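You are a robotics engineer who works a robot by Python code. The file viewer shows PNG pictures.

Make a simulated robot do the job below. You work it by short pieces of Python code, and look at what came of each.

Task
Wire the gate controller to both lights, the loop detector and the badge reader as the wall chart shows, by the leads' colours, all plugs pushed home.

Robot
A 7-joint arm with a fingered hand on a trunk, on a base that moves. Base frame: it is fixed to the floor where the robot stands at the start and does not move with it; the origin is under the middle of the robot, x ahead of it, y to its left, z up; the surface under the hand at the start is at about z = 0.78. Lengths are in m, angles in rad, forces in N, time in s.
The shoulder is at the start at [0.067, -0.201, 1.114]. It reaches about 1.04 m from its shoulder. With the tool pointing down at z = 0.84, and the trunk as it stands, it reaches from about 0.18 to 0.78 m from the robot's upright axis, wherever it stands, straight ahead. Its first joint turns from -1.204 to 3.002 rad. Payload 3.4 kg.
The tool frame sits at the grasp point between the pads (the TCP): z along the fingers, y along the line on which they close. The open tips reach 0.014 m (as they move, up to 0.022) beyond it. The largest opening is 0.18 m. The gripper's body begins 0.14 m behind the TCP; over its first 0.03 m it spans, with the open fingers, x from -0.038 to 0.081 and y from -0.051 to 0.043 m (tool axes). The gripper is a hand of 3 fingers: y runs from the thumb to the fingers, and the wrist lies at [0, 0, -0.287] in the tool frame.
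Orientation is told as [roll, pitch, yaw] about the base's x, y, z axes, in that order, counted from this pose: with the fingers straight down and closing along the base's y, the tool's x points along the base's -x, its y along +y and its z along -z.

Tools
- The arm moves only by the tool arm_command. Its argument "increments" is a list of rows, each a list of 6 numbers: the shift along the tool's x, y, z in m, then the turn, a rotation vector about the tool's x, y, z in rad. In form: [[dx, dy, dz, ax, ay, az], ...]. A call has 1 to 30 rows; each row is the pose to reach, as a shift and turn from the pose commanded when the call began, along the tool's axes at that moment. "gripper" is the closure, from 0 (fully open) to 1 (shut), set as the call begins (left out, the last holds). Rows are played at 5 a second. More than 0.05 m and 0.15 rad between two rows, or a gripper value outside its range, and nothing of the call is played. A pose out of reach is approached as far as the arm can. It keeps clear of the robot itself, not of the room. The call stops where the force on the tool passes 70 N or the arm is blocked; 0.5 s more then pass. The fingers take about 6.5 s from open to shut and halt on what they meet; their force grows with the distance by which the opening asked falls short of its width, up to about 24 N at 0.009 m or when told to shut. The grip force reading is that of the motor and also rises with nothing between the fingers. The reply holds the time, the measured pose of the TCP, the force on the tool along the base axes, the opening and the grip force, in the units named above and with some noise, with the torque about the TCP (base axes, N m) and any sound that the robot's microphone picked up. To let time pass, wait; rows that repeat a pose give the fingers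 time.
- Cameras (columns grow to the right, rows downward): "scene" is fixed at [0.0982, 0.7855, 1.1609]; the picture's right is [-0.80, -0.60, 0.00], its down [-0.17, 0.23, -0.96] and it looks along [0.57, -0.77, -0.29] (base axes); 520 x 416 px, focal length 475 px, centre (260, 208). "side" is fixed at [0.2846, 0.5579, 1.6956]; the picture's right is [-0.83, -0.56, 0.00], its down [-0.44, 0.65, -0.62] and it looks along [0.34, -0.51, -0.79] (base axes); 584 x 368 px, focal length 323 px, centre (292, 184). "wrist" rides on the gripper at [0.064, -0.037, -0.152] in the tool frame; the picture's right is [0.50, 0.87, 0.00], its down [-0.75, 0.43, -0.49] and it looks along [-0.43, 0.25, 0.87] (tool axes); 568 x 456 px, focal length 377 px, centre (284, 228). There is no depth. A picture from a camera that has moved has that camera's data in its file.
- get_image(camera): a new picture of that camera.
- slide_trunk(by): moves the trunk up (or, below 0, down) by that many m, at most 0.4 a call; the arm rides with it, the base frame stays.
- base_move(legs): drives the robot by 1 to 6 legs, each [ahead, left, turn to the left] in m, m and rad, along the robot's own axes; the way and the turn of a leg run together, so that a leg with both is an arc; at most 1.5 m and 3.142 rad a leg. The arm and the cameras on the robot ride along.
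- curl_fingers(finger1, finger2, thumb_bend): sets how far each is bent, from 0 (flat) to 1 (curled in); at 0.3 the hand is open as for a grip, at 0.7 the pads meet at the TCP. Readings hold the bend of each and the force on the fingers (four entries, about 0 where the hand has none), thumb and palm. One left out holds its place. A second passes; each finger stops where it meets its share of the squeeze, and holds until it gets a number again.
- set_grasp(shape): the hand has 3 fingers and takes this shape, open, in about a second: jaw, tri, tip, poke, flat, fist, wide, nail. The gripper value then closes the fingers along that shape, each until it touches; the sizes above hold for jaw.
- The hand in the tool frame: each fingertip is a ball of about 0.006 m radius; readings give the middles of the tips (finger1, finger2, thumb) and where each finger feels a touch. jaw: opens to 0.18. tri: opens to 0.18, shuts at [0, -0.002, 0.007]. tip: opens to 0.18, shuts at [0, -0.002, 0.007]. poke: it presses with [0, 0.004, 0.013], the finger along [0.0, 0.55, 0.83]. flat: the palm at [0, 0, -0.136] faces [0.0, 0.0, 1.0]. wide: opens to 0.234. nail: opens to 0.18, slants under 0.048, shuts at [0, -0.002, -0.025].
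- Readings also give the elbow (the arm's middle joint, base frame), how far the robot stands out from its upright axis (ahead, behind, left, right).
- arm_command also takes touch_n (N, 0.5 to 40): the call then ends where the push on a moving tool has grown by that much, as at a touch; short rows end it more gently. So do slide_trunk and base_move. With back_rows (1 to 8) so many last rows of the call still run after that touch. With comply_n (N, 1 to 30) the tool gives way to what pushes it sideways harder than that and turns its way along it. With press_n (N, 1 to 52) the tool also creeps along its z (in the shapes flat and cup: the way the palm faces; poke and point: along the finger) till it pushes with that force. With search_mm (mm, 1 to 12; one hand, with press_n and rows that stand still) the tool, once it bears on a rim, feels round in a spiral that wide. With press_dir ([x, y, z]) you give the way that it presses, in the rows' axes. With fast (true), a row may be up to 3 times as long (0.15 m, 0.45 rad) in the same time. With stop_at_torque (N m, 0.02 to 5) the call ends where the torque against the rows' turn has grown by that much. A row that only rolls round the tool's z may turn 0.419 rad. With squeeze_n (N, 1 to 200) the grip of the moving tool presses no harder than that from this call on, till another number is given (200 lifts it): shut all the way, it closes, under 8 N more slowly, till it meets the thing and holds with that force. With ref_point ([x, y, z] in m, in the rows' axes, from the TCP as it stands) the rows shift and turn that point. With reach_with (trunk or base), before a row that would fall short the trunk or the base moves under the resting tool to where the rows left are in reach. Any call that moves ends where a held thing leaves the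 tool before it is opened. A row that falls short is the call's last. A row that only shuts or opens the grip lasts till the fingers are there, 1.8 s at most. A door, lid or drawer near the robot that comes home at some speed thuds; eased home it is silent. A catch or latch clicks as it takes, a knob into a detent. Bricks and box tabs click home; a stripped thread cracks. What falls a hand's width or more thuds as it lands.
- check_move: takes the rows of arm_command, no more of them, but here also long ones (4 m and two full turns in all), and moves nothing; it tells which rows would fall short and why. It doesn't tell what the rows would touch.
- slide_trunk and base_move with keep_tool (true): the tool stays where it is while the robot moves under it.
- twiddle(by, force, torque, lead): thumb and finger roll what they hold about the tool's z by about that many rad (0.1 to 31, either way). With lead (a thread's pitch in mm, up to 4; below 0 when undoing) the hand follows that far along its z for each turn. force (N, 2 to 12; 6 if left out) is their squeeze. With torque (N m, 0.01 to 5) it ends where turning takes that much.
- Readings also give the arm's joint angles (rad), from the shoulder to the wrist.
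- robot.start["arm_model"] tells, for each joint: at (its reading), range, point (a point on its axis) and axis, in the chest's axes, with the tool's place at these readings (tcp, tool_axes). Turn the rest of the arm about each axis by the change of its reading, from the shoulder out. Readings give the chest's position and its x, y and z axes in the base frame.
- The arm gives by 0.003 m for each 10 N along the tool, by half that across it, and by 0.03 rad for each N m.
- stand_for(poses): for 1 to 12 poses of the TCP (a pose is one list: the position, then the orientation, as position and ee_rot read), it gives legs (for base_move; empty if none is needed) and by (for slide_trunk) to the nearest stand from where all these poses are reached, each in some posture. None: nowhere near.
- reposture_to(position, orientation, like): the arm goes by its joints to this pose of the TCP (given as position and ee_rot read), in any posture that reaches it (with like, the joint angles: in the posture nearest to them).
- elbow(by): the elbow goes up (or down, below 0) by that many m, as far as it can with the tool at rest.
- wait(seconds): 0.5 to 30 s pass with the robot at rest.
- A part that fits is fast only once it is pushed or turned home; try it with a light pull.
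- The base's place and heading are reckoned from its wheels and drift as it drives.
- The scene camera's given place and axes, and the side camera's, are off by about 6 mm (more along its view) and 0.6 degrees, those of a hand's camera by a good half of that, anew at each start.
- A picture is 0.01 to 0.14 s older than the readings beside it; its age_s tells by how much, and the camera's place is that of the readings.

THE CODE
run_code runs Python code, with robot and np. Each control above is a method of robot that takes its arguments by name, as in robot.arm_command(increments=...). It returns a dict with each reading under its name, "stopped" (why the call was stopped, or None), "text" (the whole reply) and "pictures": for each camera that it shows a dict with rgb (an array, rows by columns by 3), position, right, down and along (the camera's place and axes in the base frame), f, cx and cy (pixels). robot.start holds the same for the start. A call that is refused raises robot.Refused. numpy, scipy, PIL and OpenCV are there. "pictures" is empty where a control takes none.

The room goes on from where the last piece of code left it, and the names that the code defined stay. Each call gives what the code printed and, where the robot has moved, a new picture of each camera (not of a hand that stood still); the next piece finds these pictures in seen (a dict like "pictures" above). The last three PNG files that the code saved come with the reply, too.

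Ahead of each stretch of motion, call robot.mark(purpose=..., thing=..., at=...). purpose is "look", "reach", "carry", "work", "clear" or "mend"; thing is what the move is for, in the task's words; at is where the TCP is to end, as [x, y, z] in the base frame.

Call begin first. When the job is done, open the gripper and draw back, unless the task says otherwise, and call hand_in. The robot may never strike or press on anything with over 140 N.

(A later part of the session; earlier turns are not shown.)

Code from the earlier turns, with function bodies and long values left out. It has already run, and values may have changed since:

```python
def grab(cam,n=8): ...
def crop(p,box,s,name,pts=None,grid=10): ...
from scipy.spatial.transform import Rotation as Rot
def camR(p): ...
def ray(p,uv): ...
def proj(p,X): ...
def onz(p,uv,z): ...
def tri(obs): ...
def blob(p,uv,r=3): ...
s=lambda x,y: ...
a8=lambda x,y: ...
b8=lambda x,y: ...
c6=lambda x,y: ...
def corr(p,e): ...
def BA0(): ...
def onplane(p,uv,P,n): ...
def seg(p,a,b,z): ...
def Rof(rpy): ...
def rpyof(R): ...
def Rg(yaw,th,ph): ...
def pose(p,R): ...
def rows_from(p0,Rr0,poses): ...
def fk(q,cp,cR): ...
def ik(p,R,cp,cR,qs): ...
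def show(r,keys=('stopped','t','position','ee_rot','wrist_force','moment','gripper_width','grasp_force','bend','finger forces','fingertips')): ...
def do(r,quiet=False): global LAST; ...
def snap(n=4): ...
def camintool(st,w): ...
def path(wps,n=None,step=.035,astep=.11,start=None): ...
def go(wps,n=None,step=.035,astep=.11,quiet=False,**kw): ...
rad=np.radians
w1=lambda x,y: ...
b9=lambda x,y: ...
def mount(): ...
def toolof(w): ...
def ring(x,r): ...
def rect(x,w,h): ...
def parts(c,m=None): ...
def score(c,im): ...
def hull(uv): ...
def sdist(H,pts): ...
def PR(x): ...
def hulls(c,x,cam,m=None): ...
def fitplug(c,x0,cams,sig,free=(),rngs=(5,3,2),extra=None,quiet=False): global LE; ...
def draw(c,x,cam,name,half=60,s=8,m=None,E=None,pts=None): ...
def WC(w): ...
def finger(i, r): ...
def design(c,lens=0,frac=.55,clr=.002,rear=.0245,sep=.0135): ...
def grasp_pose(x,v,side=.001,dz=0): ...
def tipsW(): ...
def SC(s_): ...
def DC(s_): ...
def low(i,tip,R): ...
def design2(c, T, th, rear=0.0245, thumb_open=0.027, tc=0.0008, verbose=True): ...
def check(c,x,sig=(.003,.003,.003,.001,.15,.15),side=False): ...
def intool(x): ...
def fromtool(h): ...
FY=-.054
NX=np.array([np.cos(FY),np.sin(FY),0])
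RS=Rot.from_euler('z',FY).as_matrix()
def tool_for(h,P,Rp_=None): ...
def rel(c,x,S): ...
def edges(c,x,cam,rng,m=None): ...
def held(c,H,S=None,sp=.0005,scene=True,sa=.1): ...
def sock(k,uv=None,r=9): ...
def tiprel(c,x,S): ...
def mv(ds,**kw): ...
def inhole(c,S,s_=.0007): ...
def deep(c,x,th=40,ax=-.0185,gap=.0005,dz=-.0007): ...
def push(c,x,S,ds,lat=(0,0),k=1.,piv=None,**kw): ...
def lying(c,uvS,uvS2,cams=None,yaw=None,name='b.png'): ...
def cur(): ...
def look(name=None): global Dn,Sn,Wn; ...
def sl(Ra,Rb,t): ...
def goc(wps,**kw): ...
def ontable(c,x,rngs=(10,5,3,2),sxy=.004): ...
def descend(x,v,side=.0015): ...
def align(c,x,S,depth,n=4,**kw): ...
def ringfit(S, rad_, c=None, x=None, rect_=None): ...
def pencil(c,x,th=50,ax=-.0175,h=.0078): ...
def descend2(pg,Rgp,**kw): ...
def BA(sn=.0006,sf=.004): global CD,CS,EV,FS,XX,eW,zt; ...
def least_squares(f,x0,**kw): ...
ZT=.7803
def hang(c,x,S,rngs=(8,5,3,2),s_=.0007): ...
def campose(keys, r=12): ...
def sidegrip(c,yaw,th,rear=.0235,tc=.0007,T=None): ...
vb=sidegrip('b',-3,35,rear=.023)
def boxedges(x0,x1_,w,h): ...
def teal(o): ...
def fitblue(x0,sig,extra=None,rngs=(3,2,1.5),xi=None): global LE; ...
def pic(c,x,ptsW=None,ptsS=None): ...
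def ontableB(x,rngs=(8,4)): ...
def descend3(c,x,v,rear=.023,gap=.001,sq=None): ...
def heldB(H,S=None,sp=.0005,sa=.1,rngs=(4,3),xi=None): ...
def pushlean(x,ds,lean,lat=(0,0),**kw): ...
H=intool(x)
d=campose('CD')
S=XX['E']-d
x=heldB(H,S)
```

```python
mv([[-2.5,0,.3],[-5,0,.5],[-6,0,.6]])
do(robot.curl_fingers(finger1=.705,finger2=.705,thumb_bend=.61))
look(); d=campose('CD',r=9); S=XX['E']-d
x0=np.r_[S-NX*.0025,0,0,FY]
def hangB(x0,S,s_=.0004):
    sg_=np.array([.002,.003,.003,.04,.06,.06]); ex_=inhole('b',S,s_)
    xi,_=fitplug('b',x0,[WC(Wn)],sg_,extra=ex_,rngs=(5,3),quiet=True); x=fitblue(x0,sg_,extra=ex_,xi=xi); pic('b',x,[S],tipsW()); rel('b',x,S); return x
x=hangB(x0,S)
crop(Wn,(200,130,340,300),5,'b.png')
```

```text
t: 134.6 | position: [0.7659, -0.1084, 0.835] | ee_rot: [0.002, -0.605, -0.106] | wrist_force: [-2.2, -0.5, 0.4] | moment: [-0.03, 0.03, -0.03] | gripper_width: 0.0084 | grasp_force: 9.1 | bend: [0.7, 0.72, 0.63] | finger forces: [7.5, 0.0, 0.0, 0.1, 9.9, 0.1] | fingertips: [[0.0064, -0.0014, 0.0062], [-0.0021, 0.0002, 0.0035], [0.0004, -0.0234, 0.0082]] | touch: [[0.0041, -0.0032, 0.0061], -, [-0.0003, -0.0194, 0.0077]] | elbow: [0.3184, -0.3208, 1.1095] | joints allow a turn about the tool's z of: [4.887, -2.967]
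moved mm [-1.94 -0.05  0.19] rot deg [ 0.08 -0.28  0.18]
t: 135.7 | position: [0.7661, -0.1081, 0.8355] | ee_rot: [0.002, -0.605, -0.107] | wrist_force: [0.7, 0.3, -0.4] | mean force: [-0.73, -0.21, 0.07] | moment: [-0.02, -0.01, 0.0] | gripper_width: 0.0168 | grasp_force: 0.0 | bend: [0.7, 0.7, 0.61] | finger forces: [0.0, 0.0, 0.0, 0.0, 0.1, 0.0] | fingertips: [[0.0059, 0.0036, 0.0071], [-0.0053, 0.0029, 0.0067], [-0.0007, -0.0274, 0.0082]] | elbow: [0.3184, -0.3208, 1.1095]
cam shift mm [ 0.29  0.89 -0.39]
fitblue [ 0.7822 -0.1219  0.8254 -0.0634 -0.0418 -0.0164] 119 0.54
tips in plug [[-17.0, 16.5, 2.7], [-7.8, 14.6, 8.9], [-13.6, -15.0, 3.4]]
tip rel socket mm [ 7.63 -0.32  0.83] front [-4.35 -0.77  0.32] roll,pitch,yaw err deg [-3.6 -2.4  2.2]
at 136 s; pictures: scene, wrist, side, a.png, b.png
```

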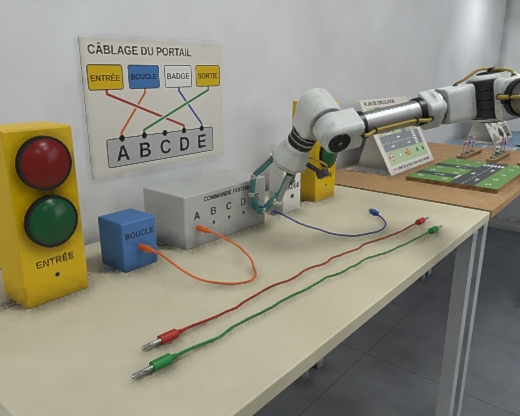

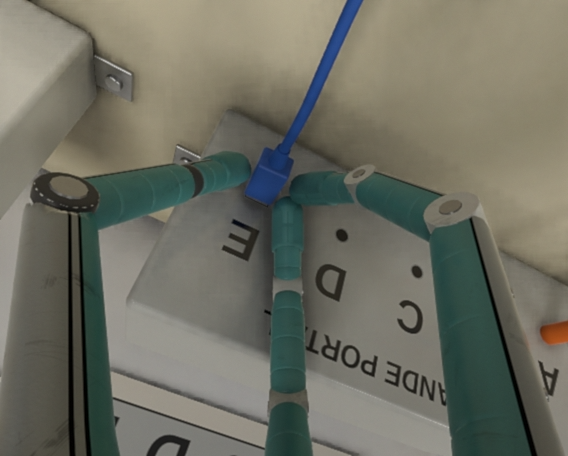

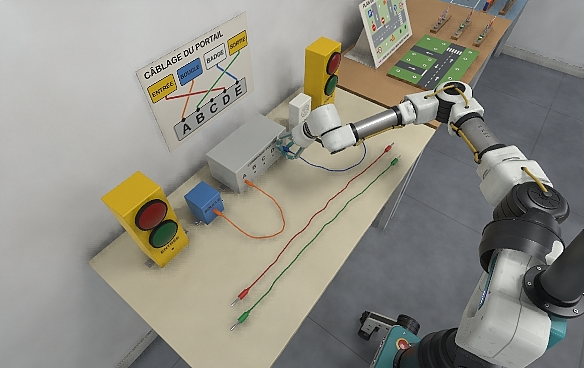

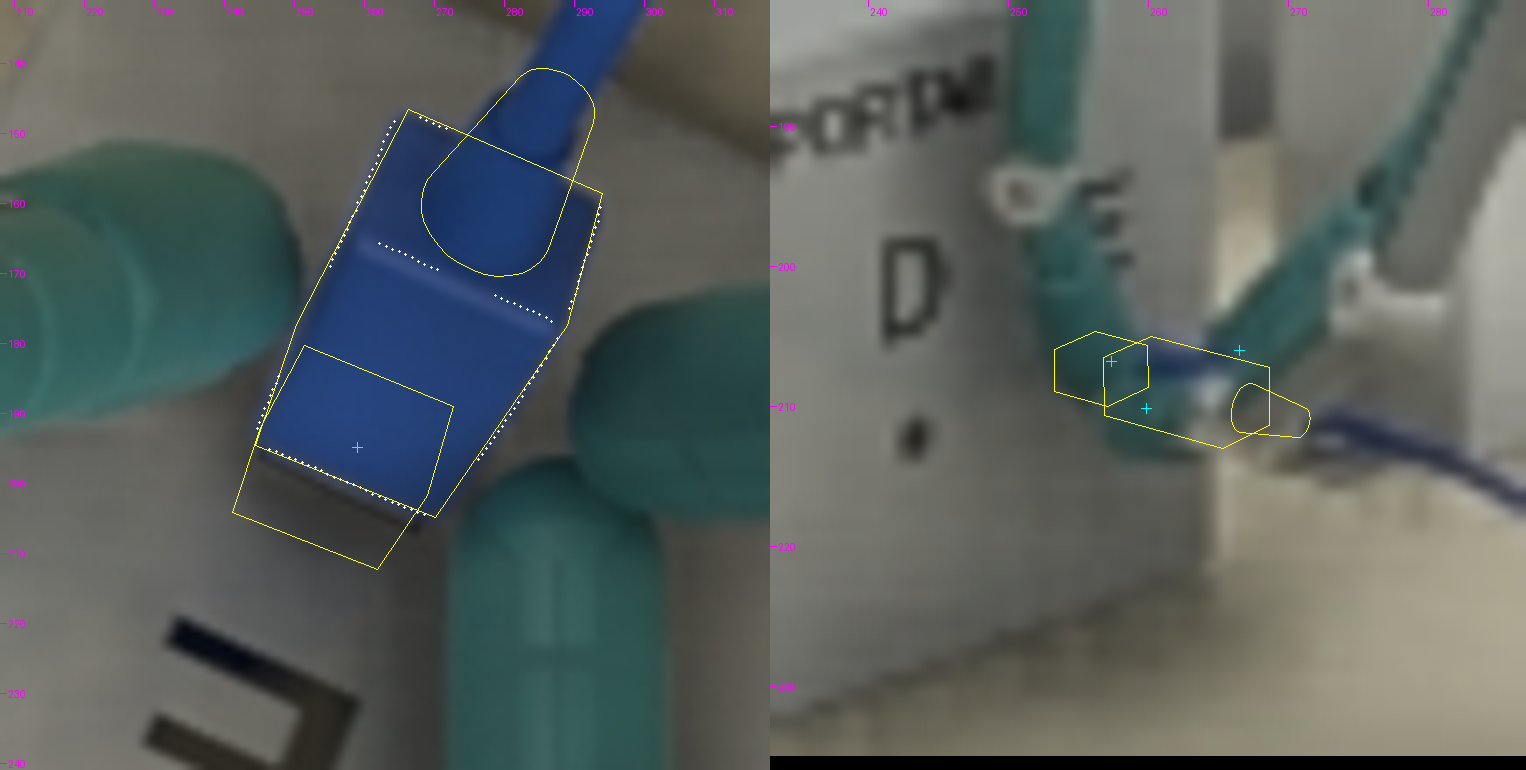

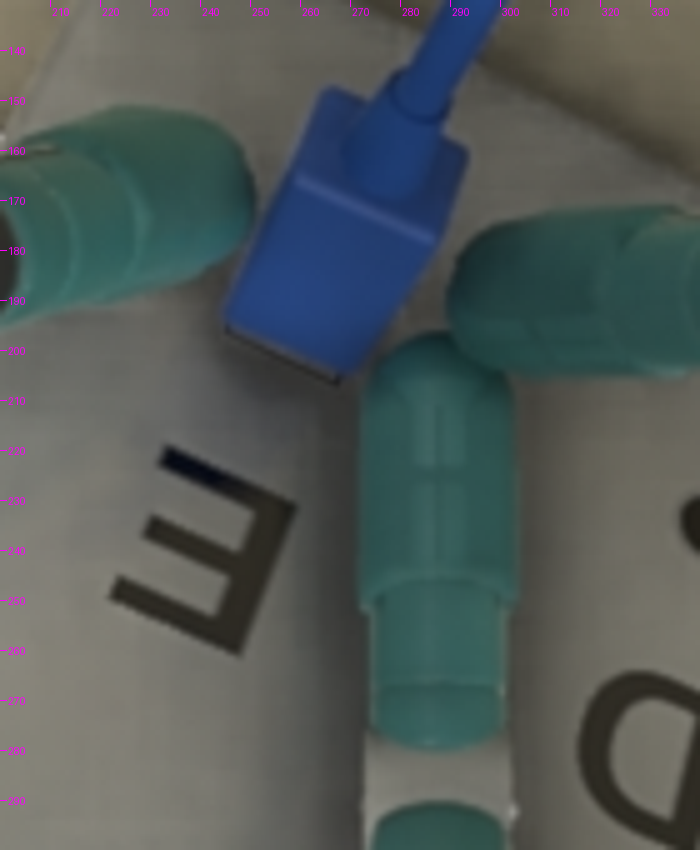

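```python
G=x[:3]-PR(x)[:,0]*.019; xn=np.r_[G+NX*.0198,0,0,FY]
pd_,Rd_=deep('b',xn,th=38,ax=-.0185,gap=.001,dz=.0002); print(((pd_-cur()[0])@RS*1000).round(1),np.degrees(Rot.from_matrix(Rd_@cur()[1].T).as_rotvec()))
go([(pd_,Rd_)],n=3,squeeze_n=20)
do(robot.curl_fingers(finger1=.73,finger2=.725,thumb_bend=.78))
look(); d=campose('CD',r=9); S=XX['E']-d; x=hangB(x,S)
```

```text
[-5.  -2.5 -5.2] [-0.3359 -3.28    2.863 ]
t: 136.8 | position: [0.762, -0.1096, 0.831] | ee_rot: [0.001, -0.666, -0.053] | wrist_force: [-0.3, 0.8, 0.4] | moment: [-0.03, 0.0, -0.01] | gripper_width: 0.0167 | grasp_force: 0.0 | bend: [0.7, 0.7, 0.61] | finger forces: [0.1, 0.1, 0.0, 0.1, 0.0, 0.1] | fingertips: [[0.0059, 0.0036, 0.0071], [-0.0053, 0.0029, 0.0067], [-0.0007, -0.0274, 0.0082]] | elbow: [0.3057, -0.3346, 1.0983] | joints allow a turn about the tool's z of: [4.887, -2.967]
t: 137.9 | position: [0.7615, -0.1107, 0.8296] | ee_rot: [0.001, -0.666, -0.053] | wrist_force: [2.0, -0.9, -0.4] | mean force: [0.73, -1.16, -0.03] | moment: [-0.01, -0.01, -0.03] | gripper_width: 0.0077 | grasp_force: 18.1 | bend: [0.71, 0.7, 0.63] | finger forces: [11.2, 9.6, 0.0, 0.1, 14.9, 0.0] | fingertips: [[0.004, 0.0023, 0.0052], [-0.0048, 0.0031, 0.0061], [-0.0008, -0.0205, 0.0051]] | touch: [[0.003, -0.0008, 0.0057], [-0.004, -0.0002, 0.0048], [-0.0002, -0.0152, 0.0056]] | elbow: [0.3011, -0.3305, 1.0976]
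cam shift mm [-0.18  0.72 -0.08]
fitblue [ 0.7841 -0.1207  0.8246 -0.0047 -0.029  -0.0716] 68 0.49
tips in plug [[-23.3, 11.1, -0.7], [-15.7, 12.1, 3.8], [-19.1, -11.6, 2.1]]
tip rel socket mm [9.01 0.16 0.14] front [-2.98  0.37 -0.21] roll,pitch,yaw err deg [-0.3 -1.7 -1. ]
at 138 s; pictures: scene, wrist, side, a.png
```

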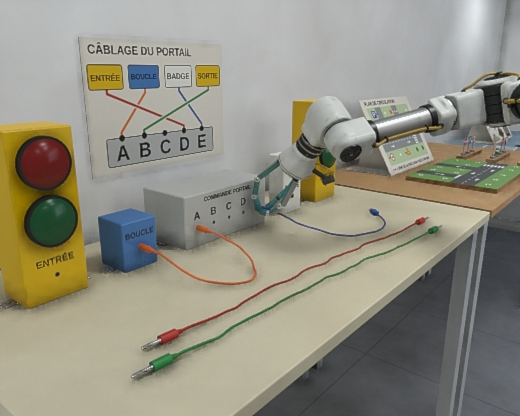

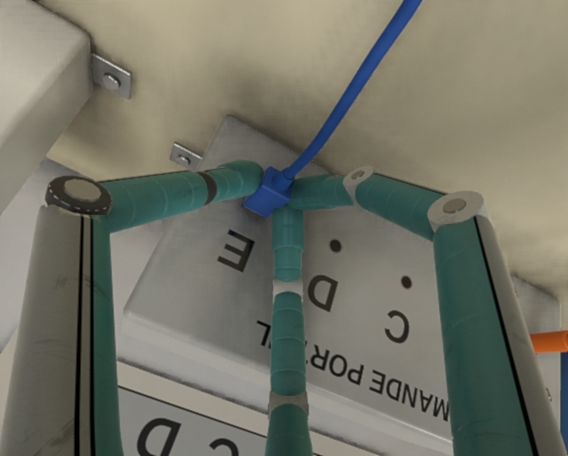

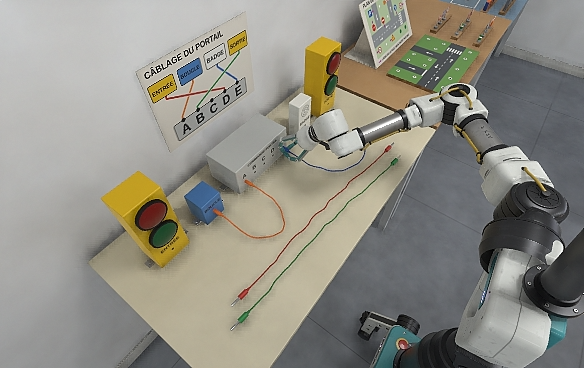

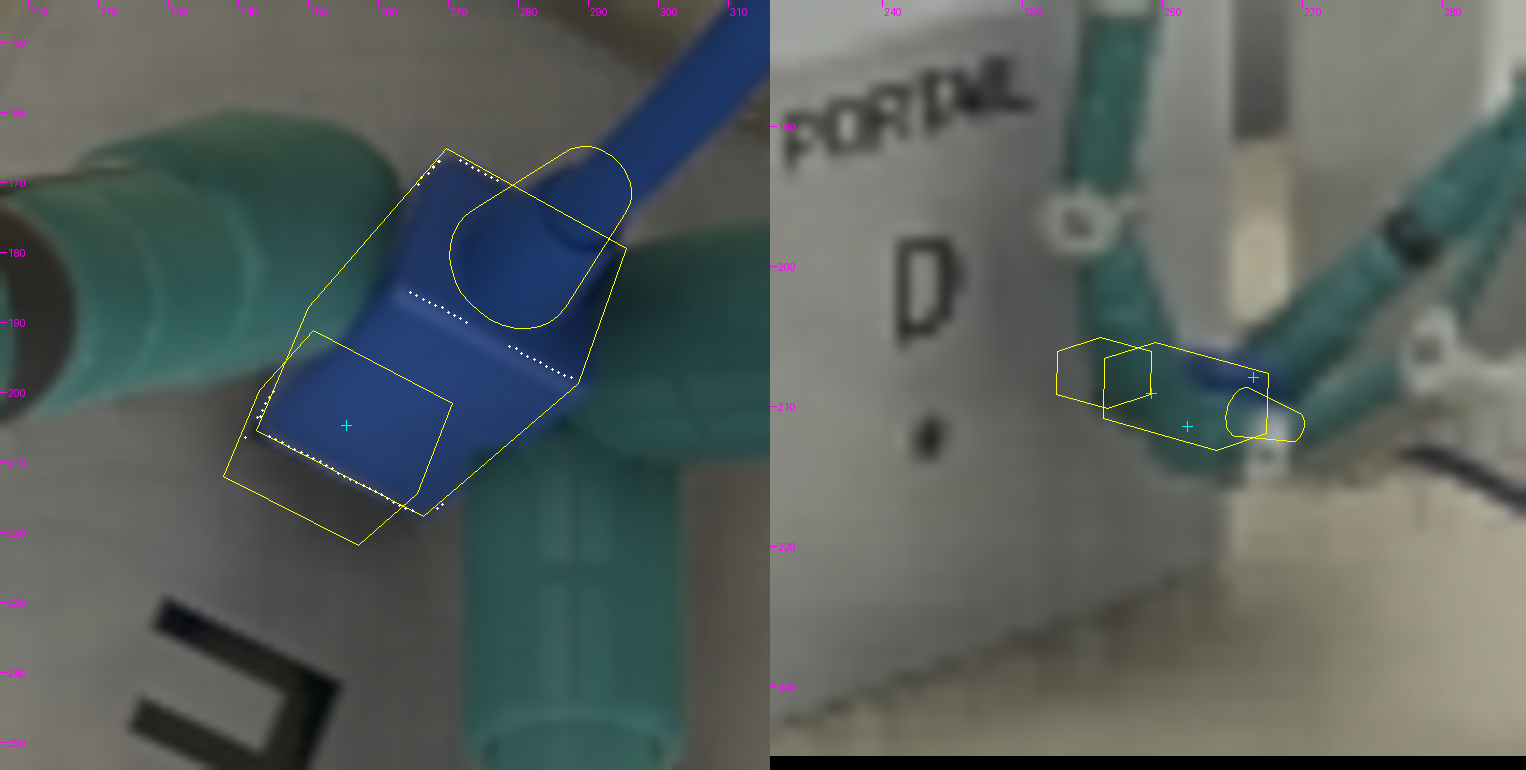

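```python
H=intool(x); mv([[d_,-.4,.3] for d_ in (2,4,6,7.5,9,10,11,12)],touch_n=19)
look(); d=campose('CD',r=9); S=XX['E']-d; x=hangB(x,S)
```

```text
t: 139.9 | position: [0.768, -0.1106, 0.8287] | ee_rot: [0.0, -0.662, -0.055] | wrist_force: [-12.8, 0.0, 1.0] | moment: [0.05, 0.06, -0.16] | gripper_width: 0.0077 | grasp_force: 20.2 | bend: [0.71, 0.71, 0.63] | finger forces: [12.5, 11.3, 0.1, 0.0, 15.4, 0.0] | fingertips: [[0.0063, 0.0013, 0.0043], [-0.0028, 0.0021, 0.0035], [-0.0005, -0.0213, 0.0063]] | touch: [[0.0033, -0.0027, 0.0052], [-0.0025, -0.001, 0.0067], [-0.0002, -0.0179, 0.0065]] | elbow: [0.3069, -0.3301, 1.0987] | joints allow a turn about the tool's z of: [4.887, -2.967] | heard: snap
moved mm [ 6.68 -0.26 -0.22] rot deg [-0.01  0.32 -0.17]
cam shift mm [-0.18  0.17 -0.24]
fitblue [ 0.7874 -0.121   0.8247 -0.0255 -0.0569  0.0245] 66 0.41
tips in plug [[-21.4, 12.1, -1.0], [-14.3, 12.2, 4.8], [-16.5, -11.0, 0.7]]
tip rel socket mm [12.3   0.63  0.47] front [ 0.36 -0.31 -0.21] roll,pitch,yaw err deg [-1.5 -3.3  4.5]
at 140 s; pictures: scene, wrist, side, a.png
```

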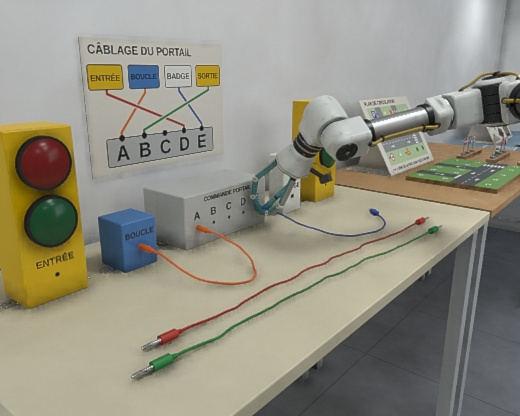

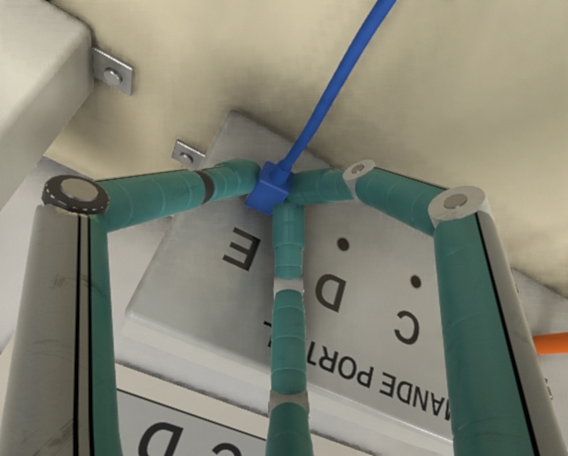

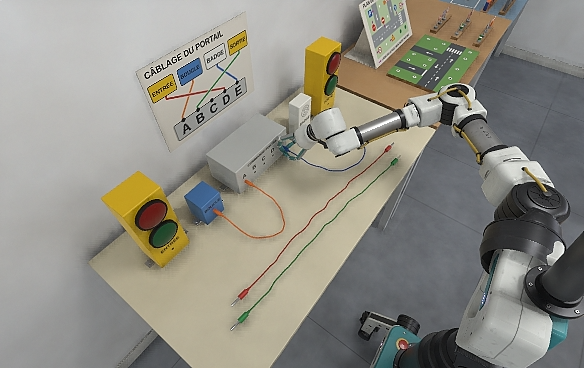

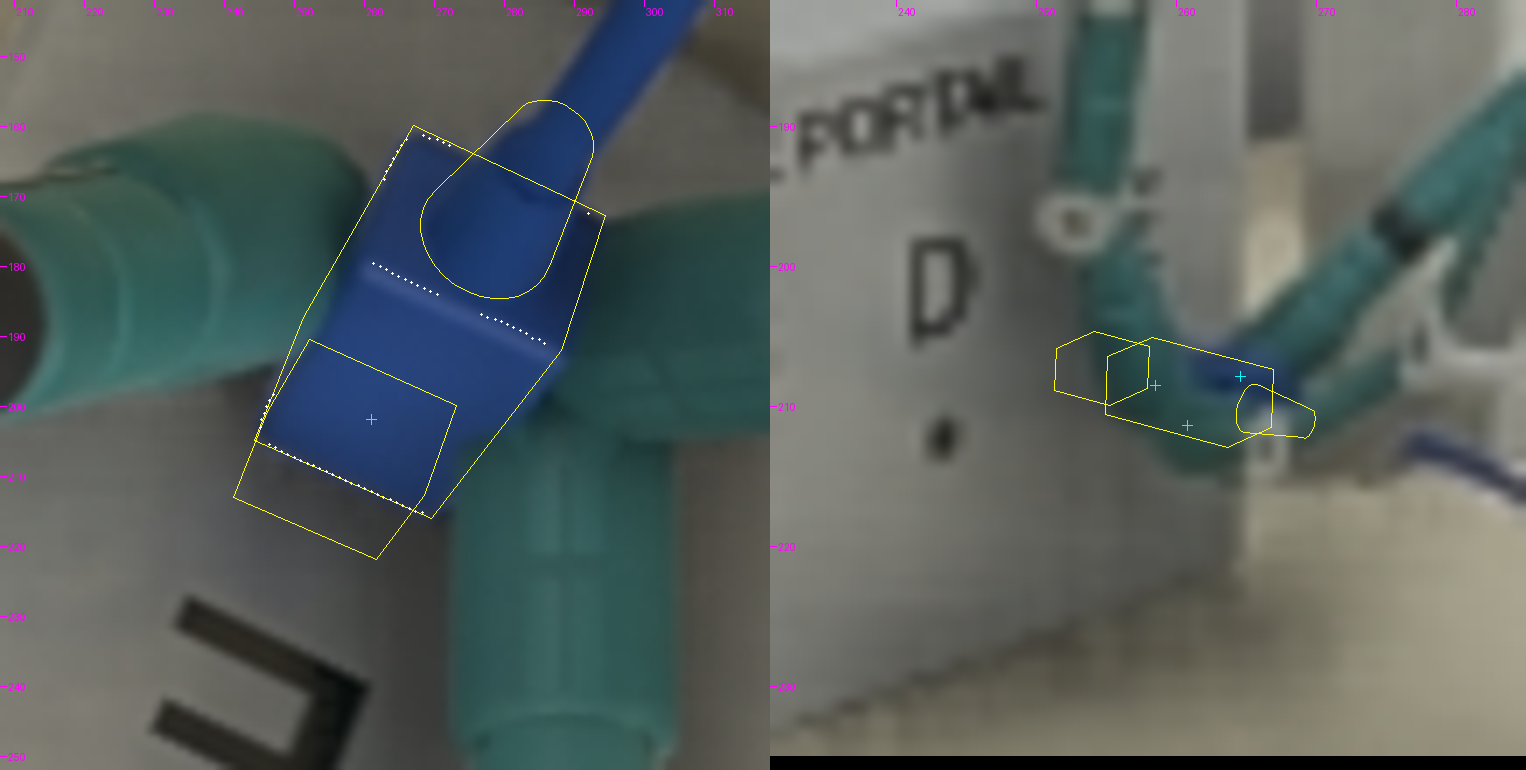

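```python
robot.mark(purpose="work",thing="light pull on the blue plug in socket E",at=[float(a) for a in cur()[0]-NX*.004])
mv([[-3,0,0],[-6,0,0],[-8,0,0],[-9.5,0,0]])
look(); d=campose('CD',r=9); S=XX['E']-d; x=hangB(x,S)
crop(Dn,(345,130,405,180),14,'b.png'); crop(Sn,(350,195,450,250),10,'c.png')
```

```text
t: 140.8 | position: [0.7654, -0.1102, 0.8287] | ee_rot: [-0.001, -0.667, -0.052] | wrist_force: [2.1, -0.3, 0.0] | moment: [0.02, -0.01, -0.02] | gripper_width: 0.0077 | grasp_force: 18.6 | bend: [0.71, 0.71, 0.63] | finger forces: [11.5, 10.1, 0.0, 0.0, 15.2, 0.0] | fingertips: [[0.0051, 0.0007, 0.0039], [-0.0043, 0.0021, 0.0058], [-0.0004, -0.021, 0.0068]] | touch: [[0.0033, -0.0017, 0.0042], [-0.0027, -0.0013, 0.0053], [-0.0002, -0.0181, 0.0063]] | elbow: [0.3027, -0.3302, 1.0949] | joints allow a turn about the tool's z of: [4.887, -2.967]
moved mm [-2.92  0.26 -0.12] rot deg [-0.09 -0.32  0.17]
cam shift mm [0.63 0.12 0.22]
fitblue [ 0.7873 -0.1208  0.8242 -0.0147 -0.0482  0.0187] 63 0.28
tips in plug [[-23.5, 11.5, 0.2], [-14.6, 12.3, 4.1], [-18.9, -10.5, 0.8]]
tip rel socket mm [13.01  0.74  0.29] front [ 1.06 -0.13 -0.29] roll,pitch,yaw err deg [-0.8 -2.8  4.2]
at 141 s; pictures: scene, wrist, side, a.png, b.png, c.png
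```

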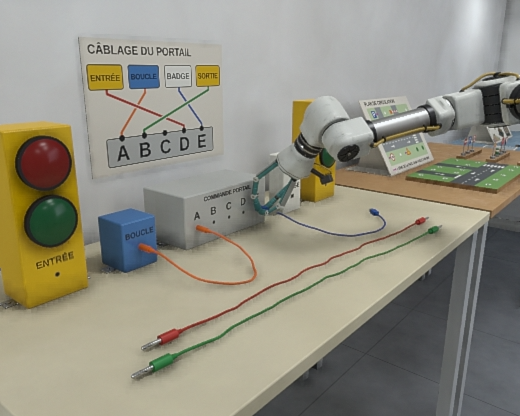

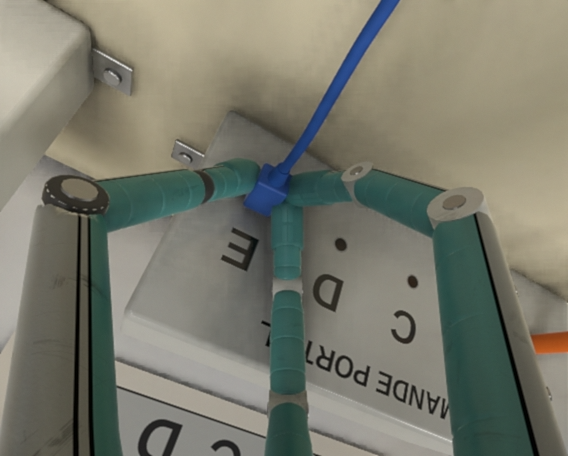

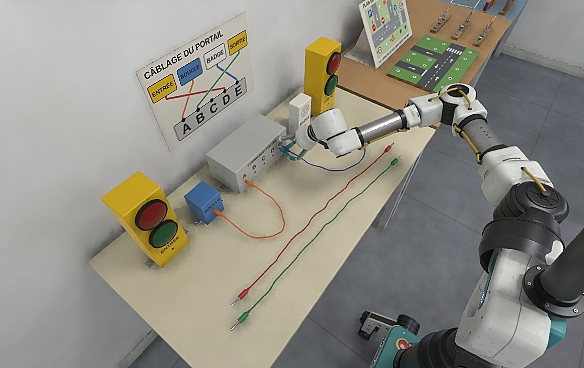

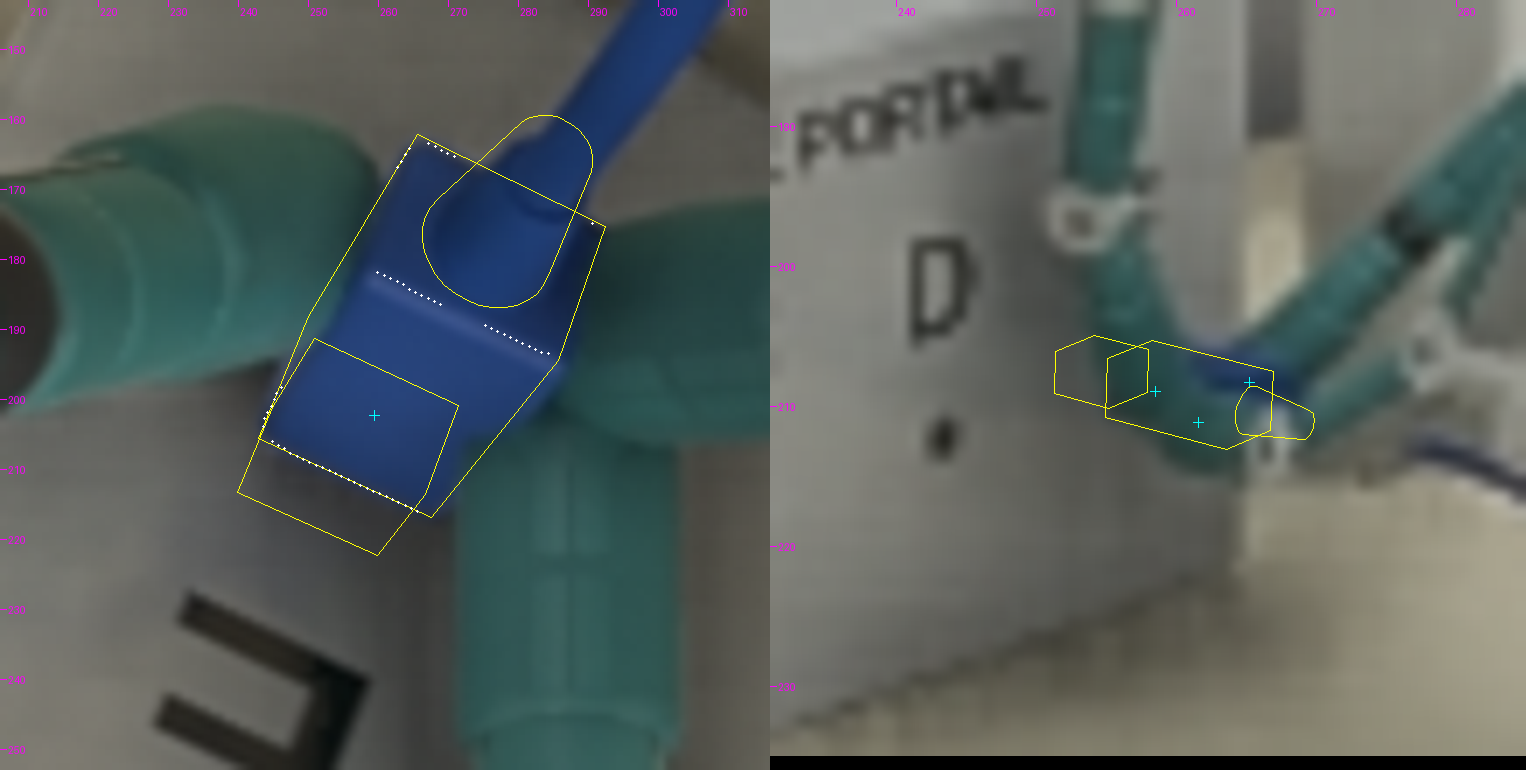

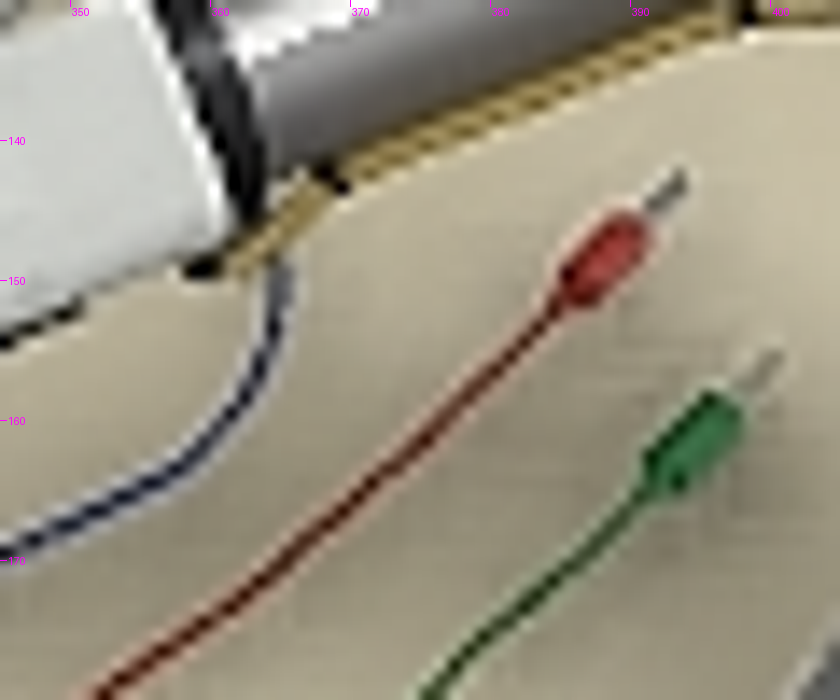

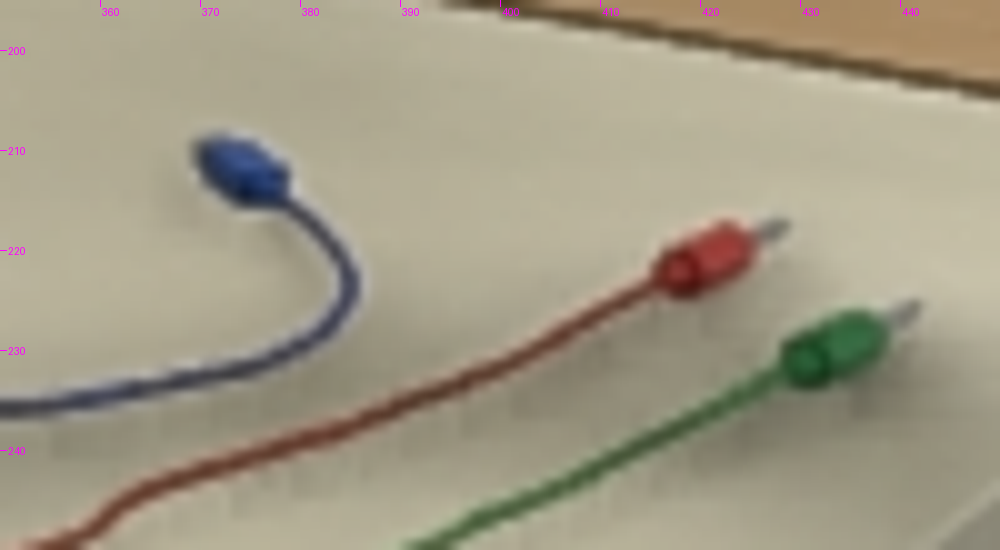

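```python
mv([[-1.3,0,0]])
look(); x=hangB(x,XX['E']-campose('CD',r=9))
A=onz(CS,(373.8,211.6),ZT+.0055);B=onz(CS,(381.5,217.5),ZT+.004); print(A,B,np.arctan2(*(A-B)[1::-1]))
yw=np.arctan2(*(A-B)[1::-1]); xb2=np.r_[A+.012*np.array([np.cos(yw),np.sin(yw),0]),0,0,yw]
xb2,_=fitplug('b',xb2,[SC(Sn)],np.array([.01,.01,.0003,.001,.005,.15]),rngs=(2.5,2))
draw('b',xb2,SC(Sn),'b.png',half=22,s=14); print(vb)
```

```text
t: 141.2 | position: [0.765, -0.11, 0.8289] | ee_rot: [0.002, -0.669, -0.051] | wrist_force: [4.2, -0.3, -0.3] | moment: [0.0, -0.03, 0.04] | gripper_width: 0.0077 | grasp_force: 18.5 | bend: [0.71, 0.71, 0.63] | finger forces: [11.4, 10.0, 0.1, 0.1, 15.0, 0.1] | fingertips: [[0.0051, 0.0007, 0.0039], [-0.0043, 0.0021, 0.0058], [-0.0004, -0.021, 0.0068]] | touch: [[0.0032, -0.0025, 0.0056], [-0.0034, -0.0002, 0.0059], [0.0004, -0.0179, 0.0061]] | elbow: [0.3027, -0.3302, 1.0949] | joints allow a turn about the tool's z of: [4.887, -2.967]
moved mm [-0.43  0.19  0.17] rot deg [ 0.06 -0.09  0.11]
cam shift mm [0.79 0.14 0.02]
fitblue [ 0.7872 -0.1208  0.8243 -0.011  -0.0407  0.0086] 63 0.29
tips in plug [[-23.8, 11.5, 0.1], [-15.0, 12.4, 4.0], [-19.0, -10.5, 0.7]]
tip rel socket mm [13.04  0.65  0.17] front [ 1.07 -0.1  -0.32] roll,pitch,yaw err deg [-0.6 -2.3  3.6]
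[ 0.5923 -0.3901  0.7858] [ 0.556  -0.3567  0.7843] -0.7436266397673592
fit b [ 0.598  -0.3964  0.7858  0.      0.0002 -0.7962] n [[19, 0]] rms 0.48
[-22.707    8.823   11.0249  -0.0524   0.6109   0.0634]
at 141 s; pictures: scene, wrist, side, a.png, b.png
```

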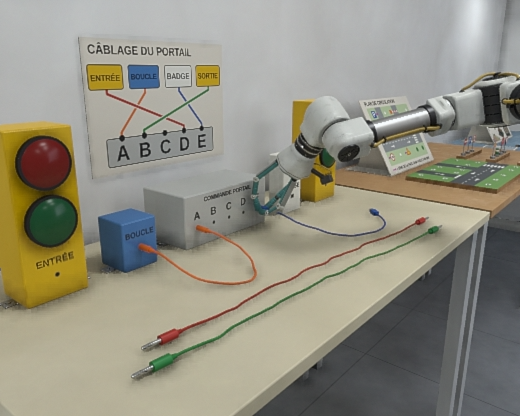

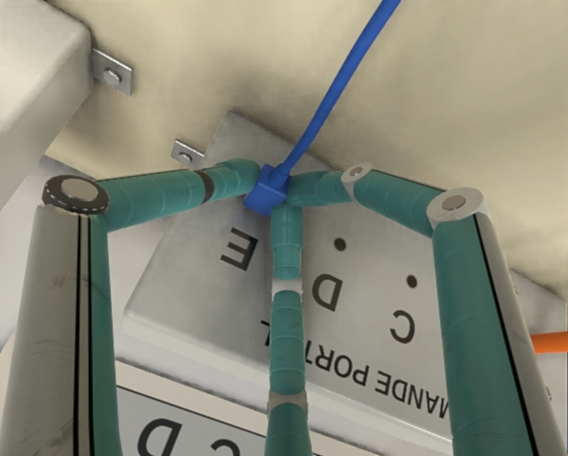

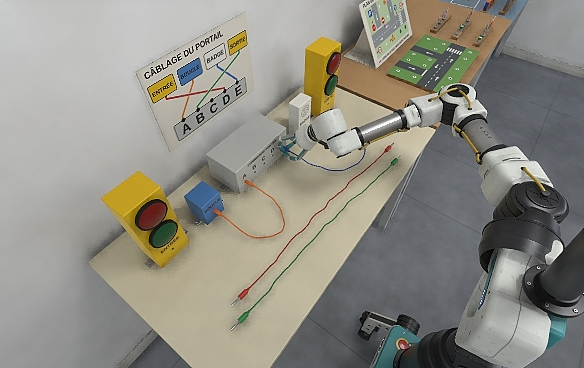

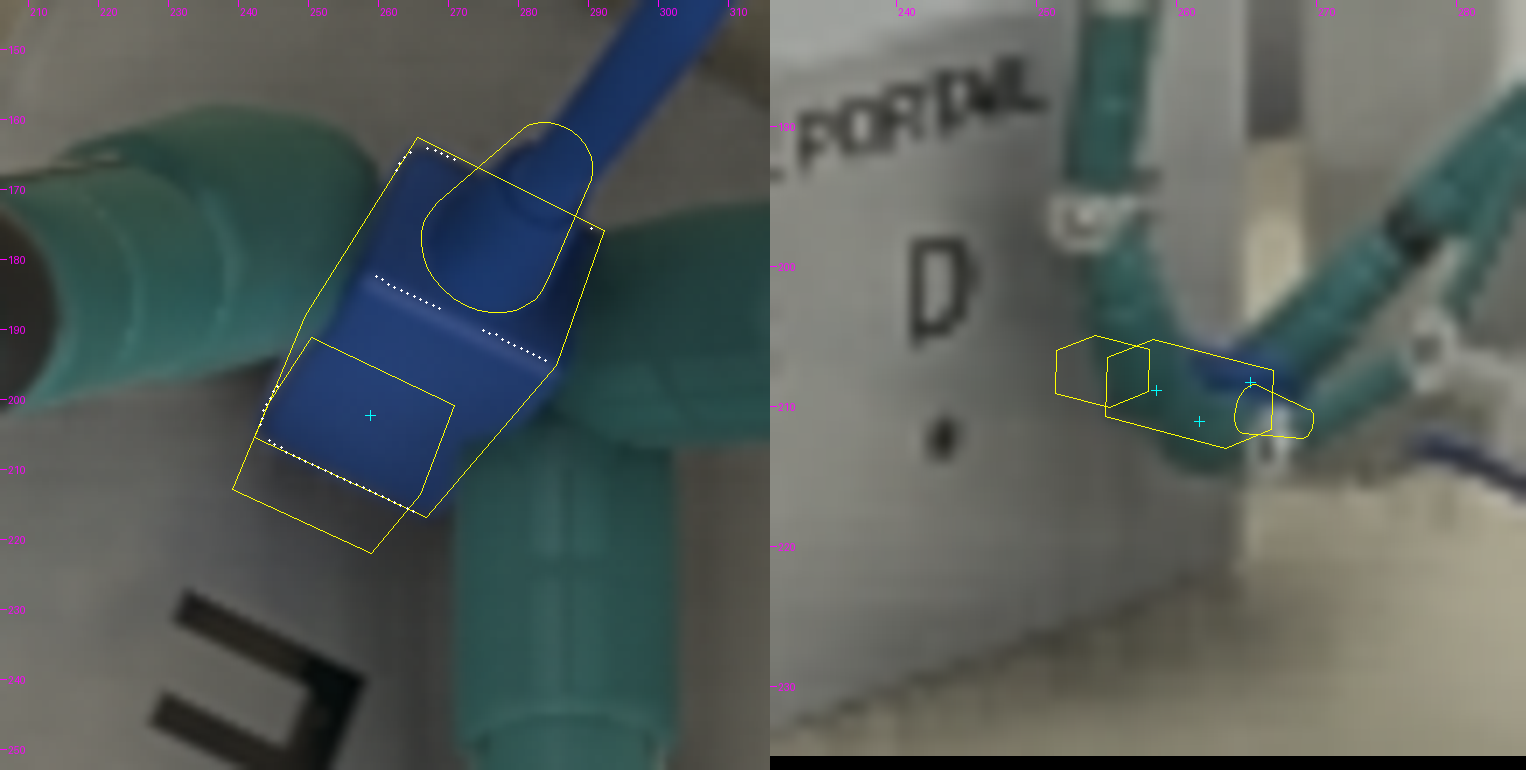

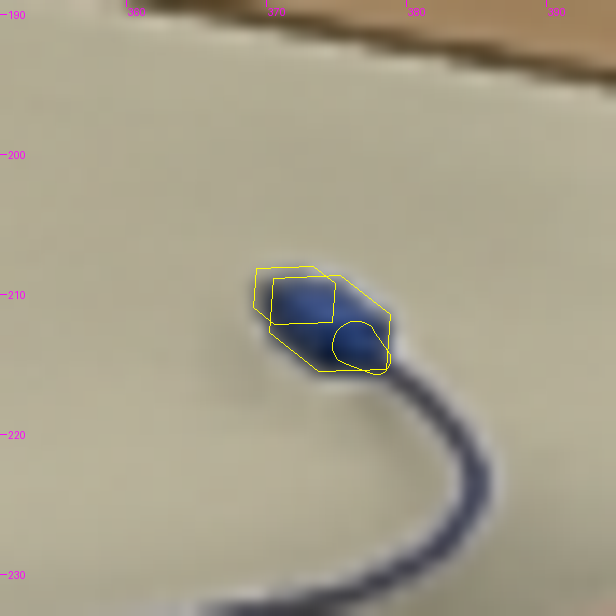

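```python
def release(thing):
    p,R=cur(); robot.mark(purpose="clear",thing=thing,at=[float(a) for a in p+RS@[-.015,.003,.03]])
    do(robot.curl_fingers(finger1=.707,finger2=.707,thumb_bend=.605)); p,R=cur()
    go([(p+RS@[0,.002,.001],R),(p+RS@[-.004,.003,.012],R),(p+RS@[-.015,.003,.03],R)],n=4)
release("blue plug in socket E")
look(); crop(Wn,(200,60,380,240),4,'c.png')
vb2=sidegrip('b',-2,37,rear=.023)
pg,Rgp=grasp_pose(xb2,vb2,side=.0015); p,R=cur()
robot.mark(purpose="reach",thing="blue lead's other plug",at=[float(a) for a in pg])
goc([(p+[-.05,-.02,.012],sl(R,Rgp,.1)),(np.array([.62,-.27,.87]),sl(R,Rgp,.65)),(pg+[0,0,.04],Rgp)],n=12,squeeze_n=16)
look(); w=WC(Wn); u=proj(w,xb2[:3]); print(u); draw('b',xb2,w,'a.png',half=70,s=6); draw('b',xb2,DC(Dn),'b.png',half=22,s=14)
```

```text
t: 142.0 | position: [0.763, -0.1122, 0.8294] | ee_rot: [0.0, -0.668, -0.053] | wrist_force: [-0.1, -0.4, 0.5] | mean force: [0.94, -0.07, -0.1] | moment: [0.0, 0.01, 0.02] | gripper_width: 0.0182 | grasp_force: 0.0 | bend: [0.7, 0.69, 0.6] | finger forces: [0.0, 0.1, 0.0, 0.0, 0.0, 0.0] | fingertips: [[0.0059, 0.0029, 0.0087], [-0.0062, 0.0042, 0.0082], [0.0006, -0.0293, 0.0066]] | elbow: [0.3021, -0.3329, 1.0983]
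t: 143.2 | position: [0.7481, -0.1072, 0.8615] | ee_rot: [0.002, -0.668, -0.053] | wrist_force: [0.3, 0.3, 0.5] | moment: [0.02, 0.03, 0.01] | gripper_width: 0.0174 | grasp_force: 0.1 | bend: [0.7, 0.7, 0.6] | finger forces: [0.0, 0.0, 0.0, 0.0, 0.0, 0.0] | fingertips: [[0.0062, 0.0033, 0.0072], [-0.0063, 0.0039, 0.0061], [0.0006, -0.0293, 0.0066]] | elbow: [0.2937, -0.3375, 1.1145] | joints allow a turn about the tool's z of: [4.887, -2.967]
design 4.0 [[-23.0, 12.6, 2.3], [-14.2, 11.8, 8.9], [-18.9, -10.0, 3.4]]
t: 146.6 | position: [0.5908, -0.3743, 0.835] | ee_rot: [0.079, -0.641, -0.878] | wrist_force: [-0.1, 0.1, -0.3] | moment: [-0.01, -0.01, 0.03] | gripper_width: 0.0174 | grasp_force: 0.1 | bend: [0.7, 0.7, 0.6] | finger forces: [0.0, 0.0, 0.1, 0.0, 0.1, 0.0] | fingertips: [[0.0062, 0.0033, 0.0072], [-0.0063, 0.0039, 0.0061], [0.0006, -0.0293, 0.0066]] | elbow: [0.1302, -0.4115, 1.1027] | joints allow a turn about the tool's z of: [2.793, -3.142]
[279.4166 135.129 ]
at 147 s; pictures: scene, wrist, side, c.png, a.png, b.png
```

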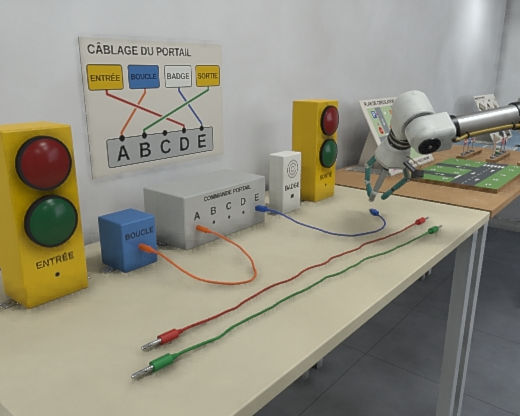

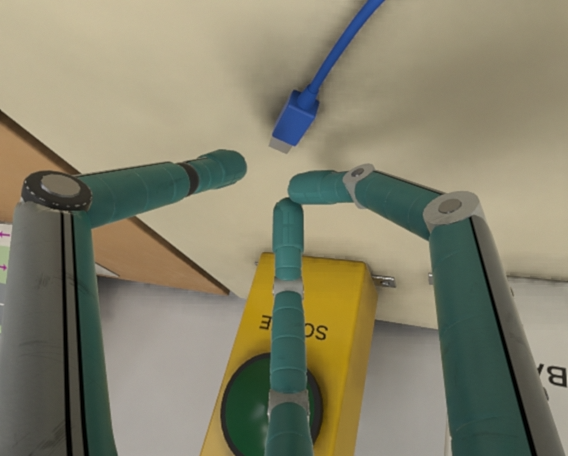

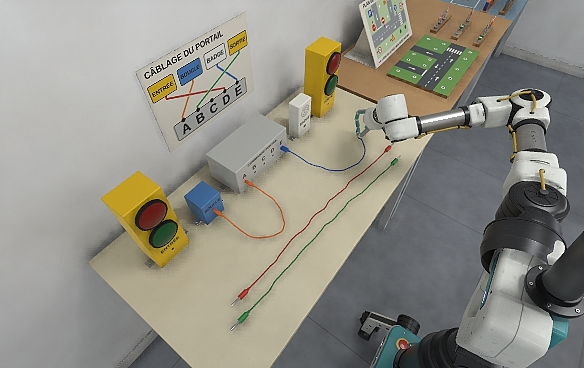

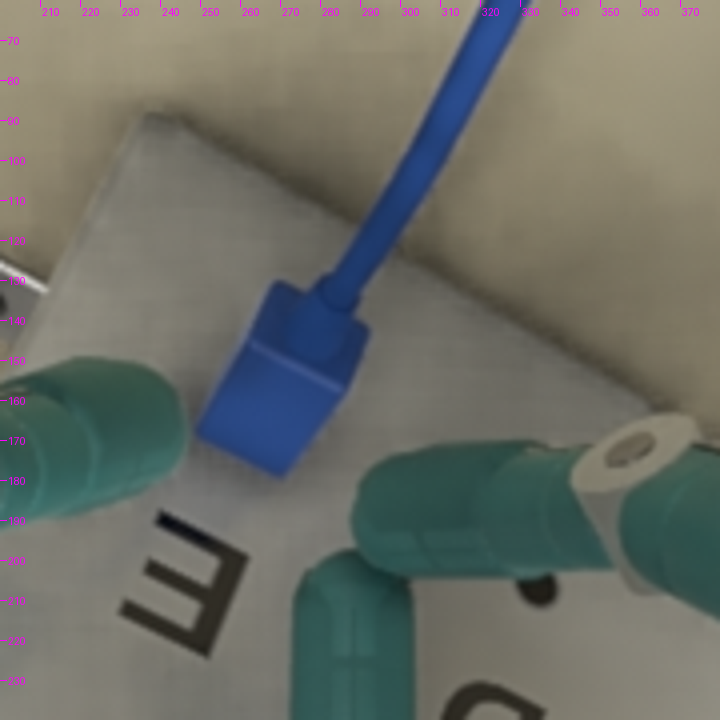

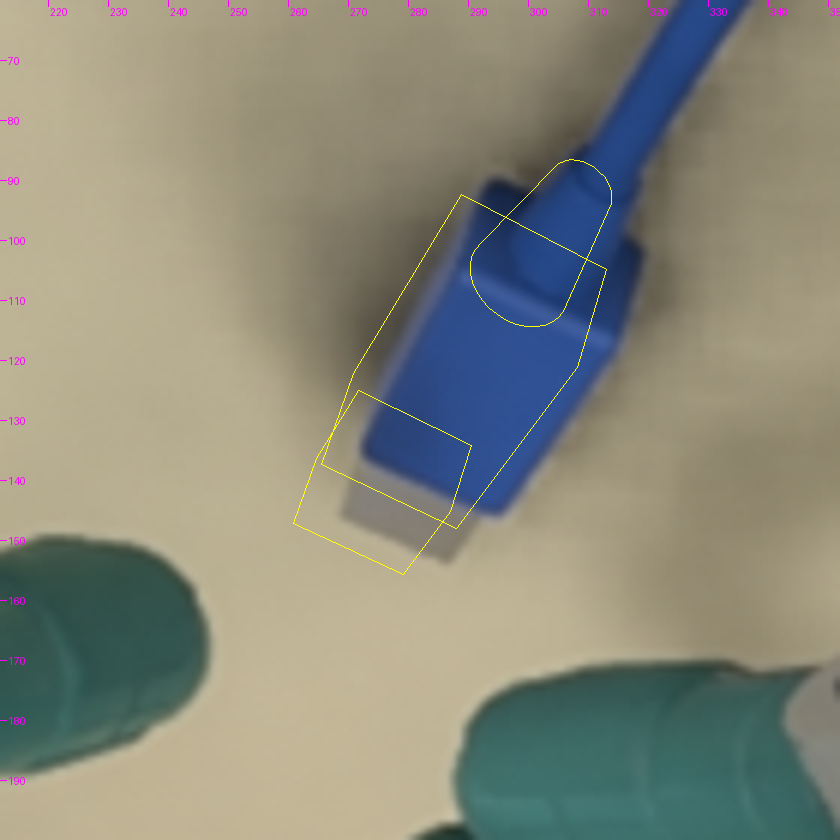

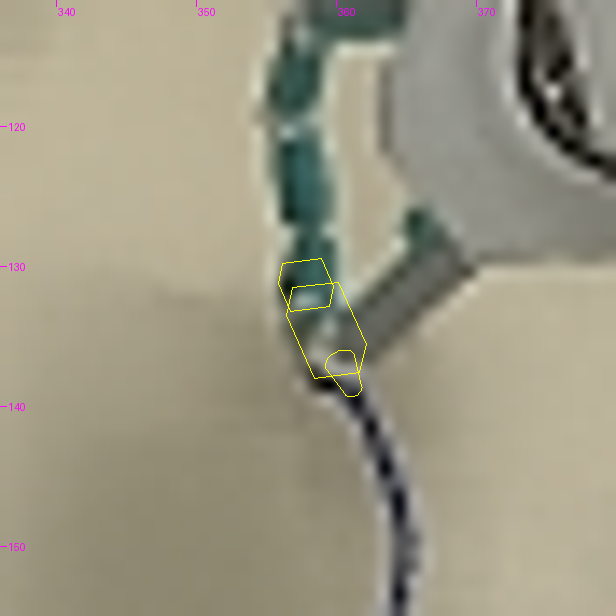

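```python
xb2[:3]=onz(WC(Wn),(285.8,133),ZT+.0055); xb2=ontableB(xb2)
pg,Rgp=grasp_pose(xb2,vb2,side=.0012)
go([(pg+[0,0,.014],Rgp)],n=3)
do(robot.curl_fingers(finger1=.712,finger2=.712,thumb_bend=.605))
look(); xb2=ontableB(xb2)
```

```text
fitblue [ 0.5971 -0.3914  0.7859  0.0005 -0.0149 -0.7539] 167 0.86
tips in plug [[-16.2, 12.4, 40.5], [-6.7, 11.8, 48.7], [-14.5, -20.6, 42.2]]
t: 148.0 | position: [0.5862, -0.3677, 0.8124] | ee_rot: [0.088, -0.644, -0.841] | wrist_force: [-0.3, 0.3, 0.6] | moment: [0.02, -0.01, -0.01] | gripper_width: 0.0174 | grasp_force: 0.0 | bend: [0.7, 0.7, 0.6] | finger forces: [0.0, 0.0, 0.0, 0.1, 0.0, 0.0] | fingertips: [[0.0062, 0.0033, 0.0072], [-0.0063, 0.0039, 0.0061], [0.0006, -0.0293, 0.0066]] | elbow: [0.1242, -0.412, 1.1011] | joints allow a turn about the tool's z of: [2.793, -3.142]
t: 148.8 | position: [0.5862, -0.3678, 0.8124] | ee_rot: [0.088, -0.644, -0.841] | wrist_force: [0.3, -0.2, 0.4] | mean force: [0.15, 0.0, -0.35] | moment: [0.02, -0.02, -0.03] | gripper_width: 0.0167 | grasp_force: 0.1 | bend: [0.7, 0.7, 0.6] | finger forces: [0.0, 0.0, 0.1, 0.0, 0.0, 0.0] | fingertips: [[0.0052, 0.0017, 0.0061], [-0.0048, 0.0018, 0.006], [0.0006, -0.0293, 0.0066]] | elbow: [0.1242, -0.412, 1.1011]
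fitblue [ 0.5937 -0.3898  0.787  -0.0043 -0.0045 -0.7528] 159 0.66
tips in plug [[-20.9, 13.4, 17.9], [-13.0, 12.8, 23.9], [-18.0, -17.8, 17.9]]
at 149 s; pictures: scene, wrist, side, a.png
```

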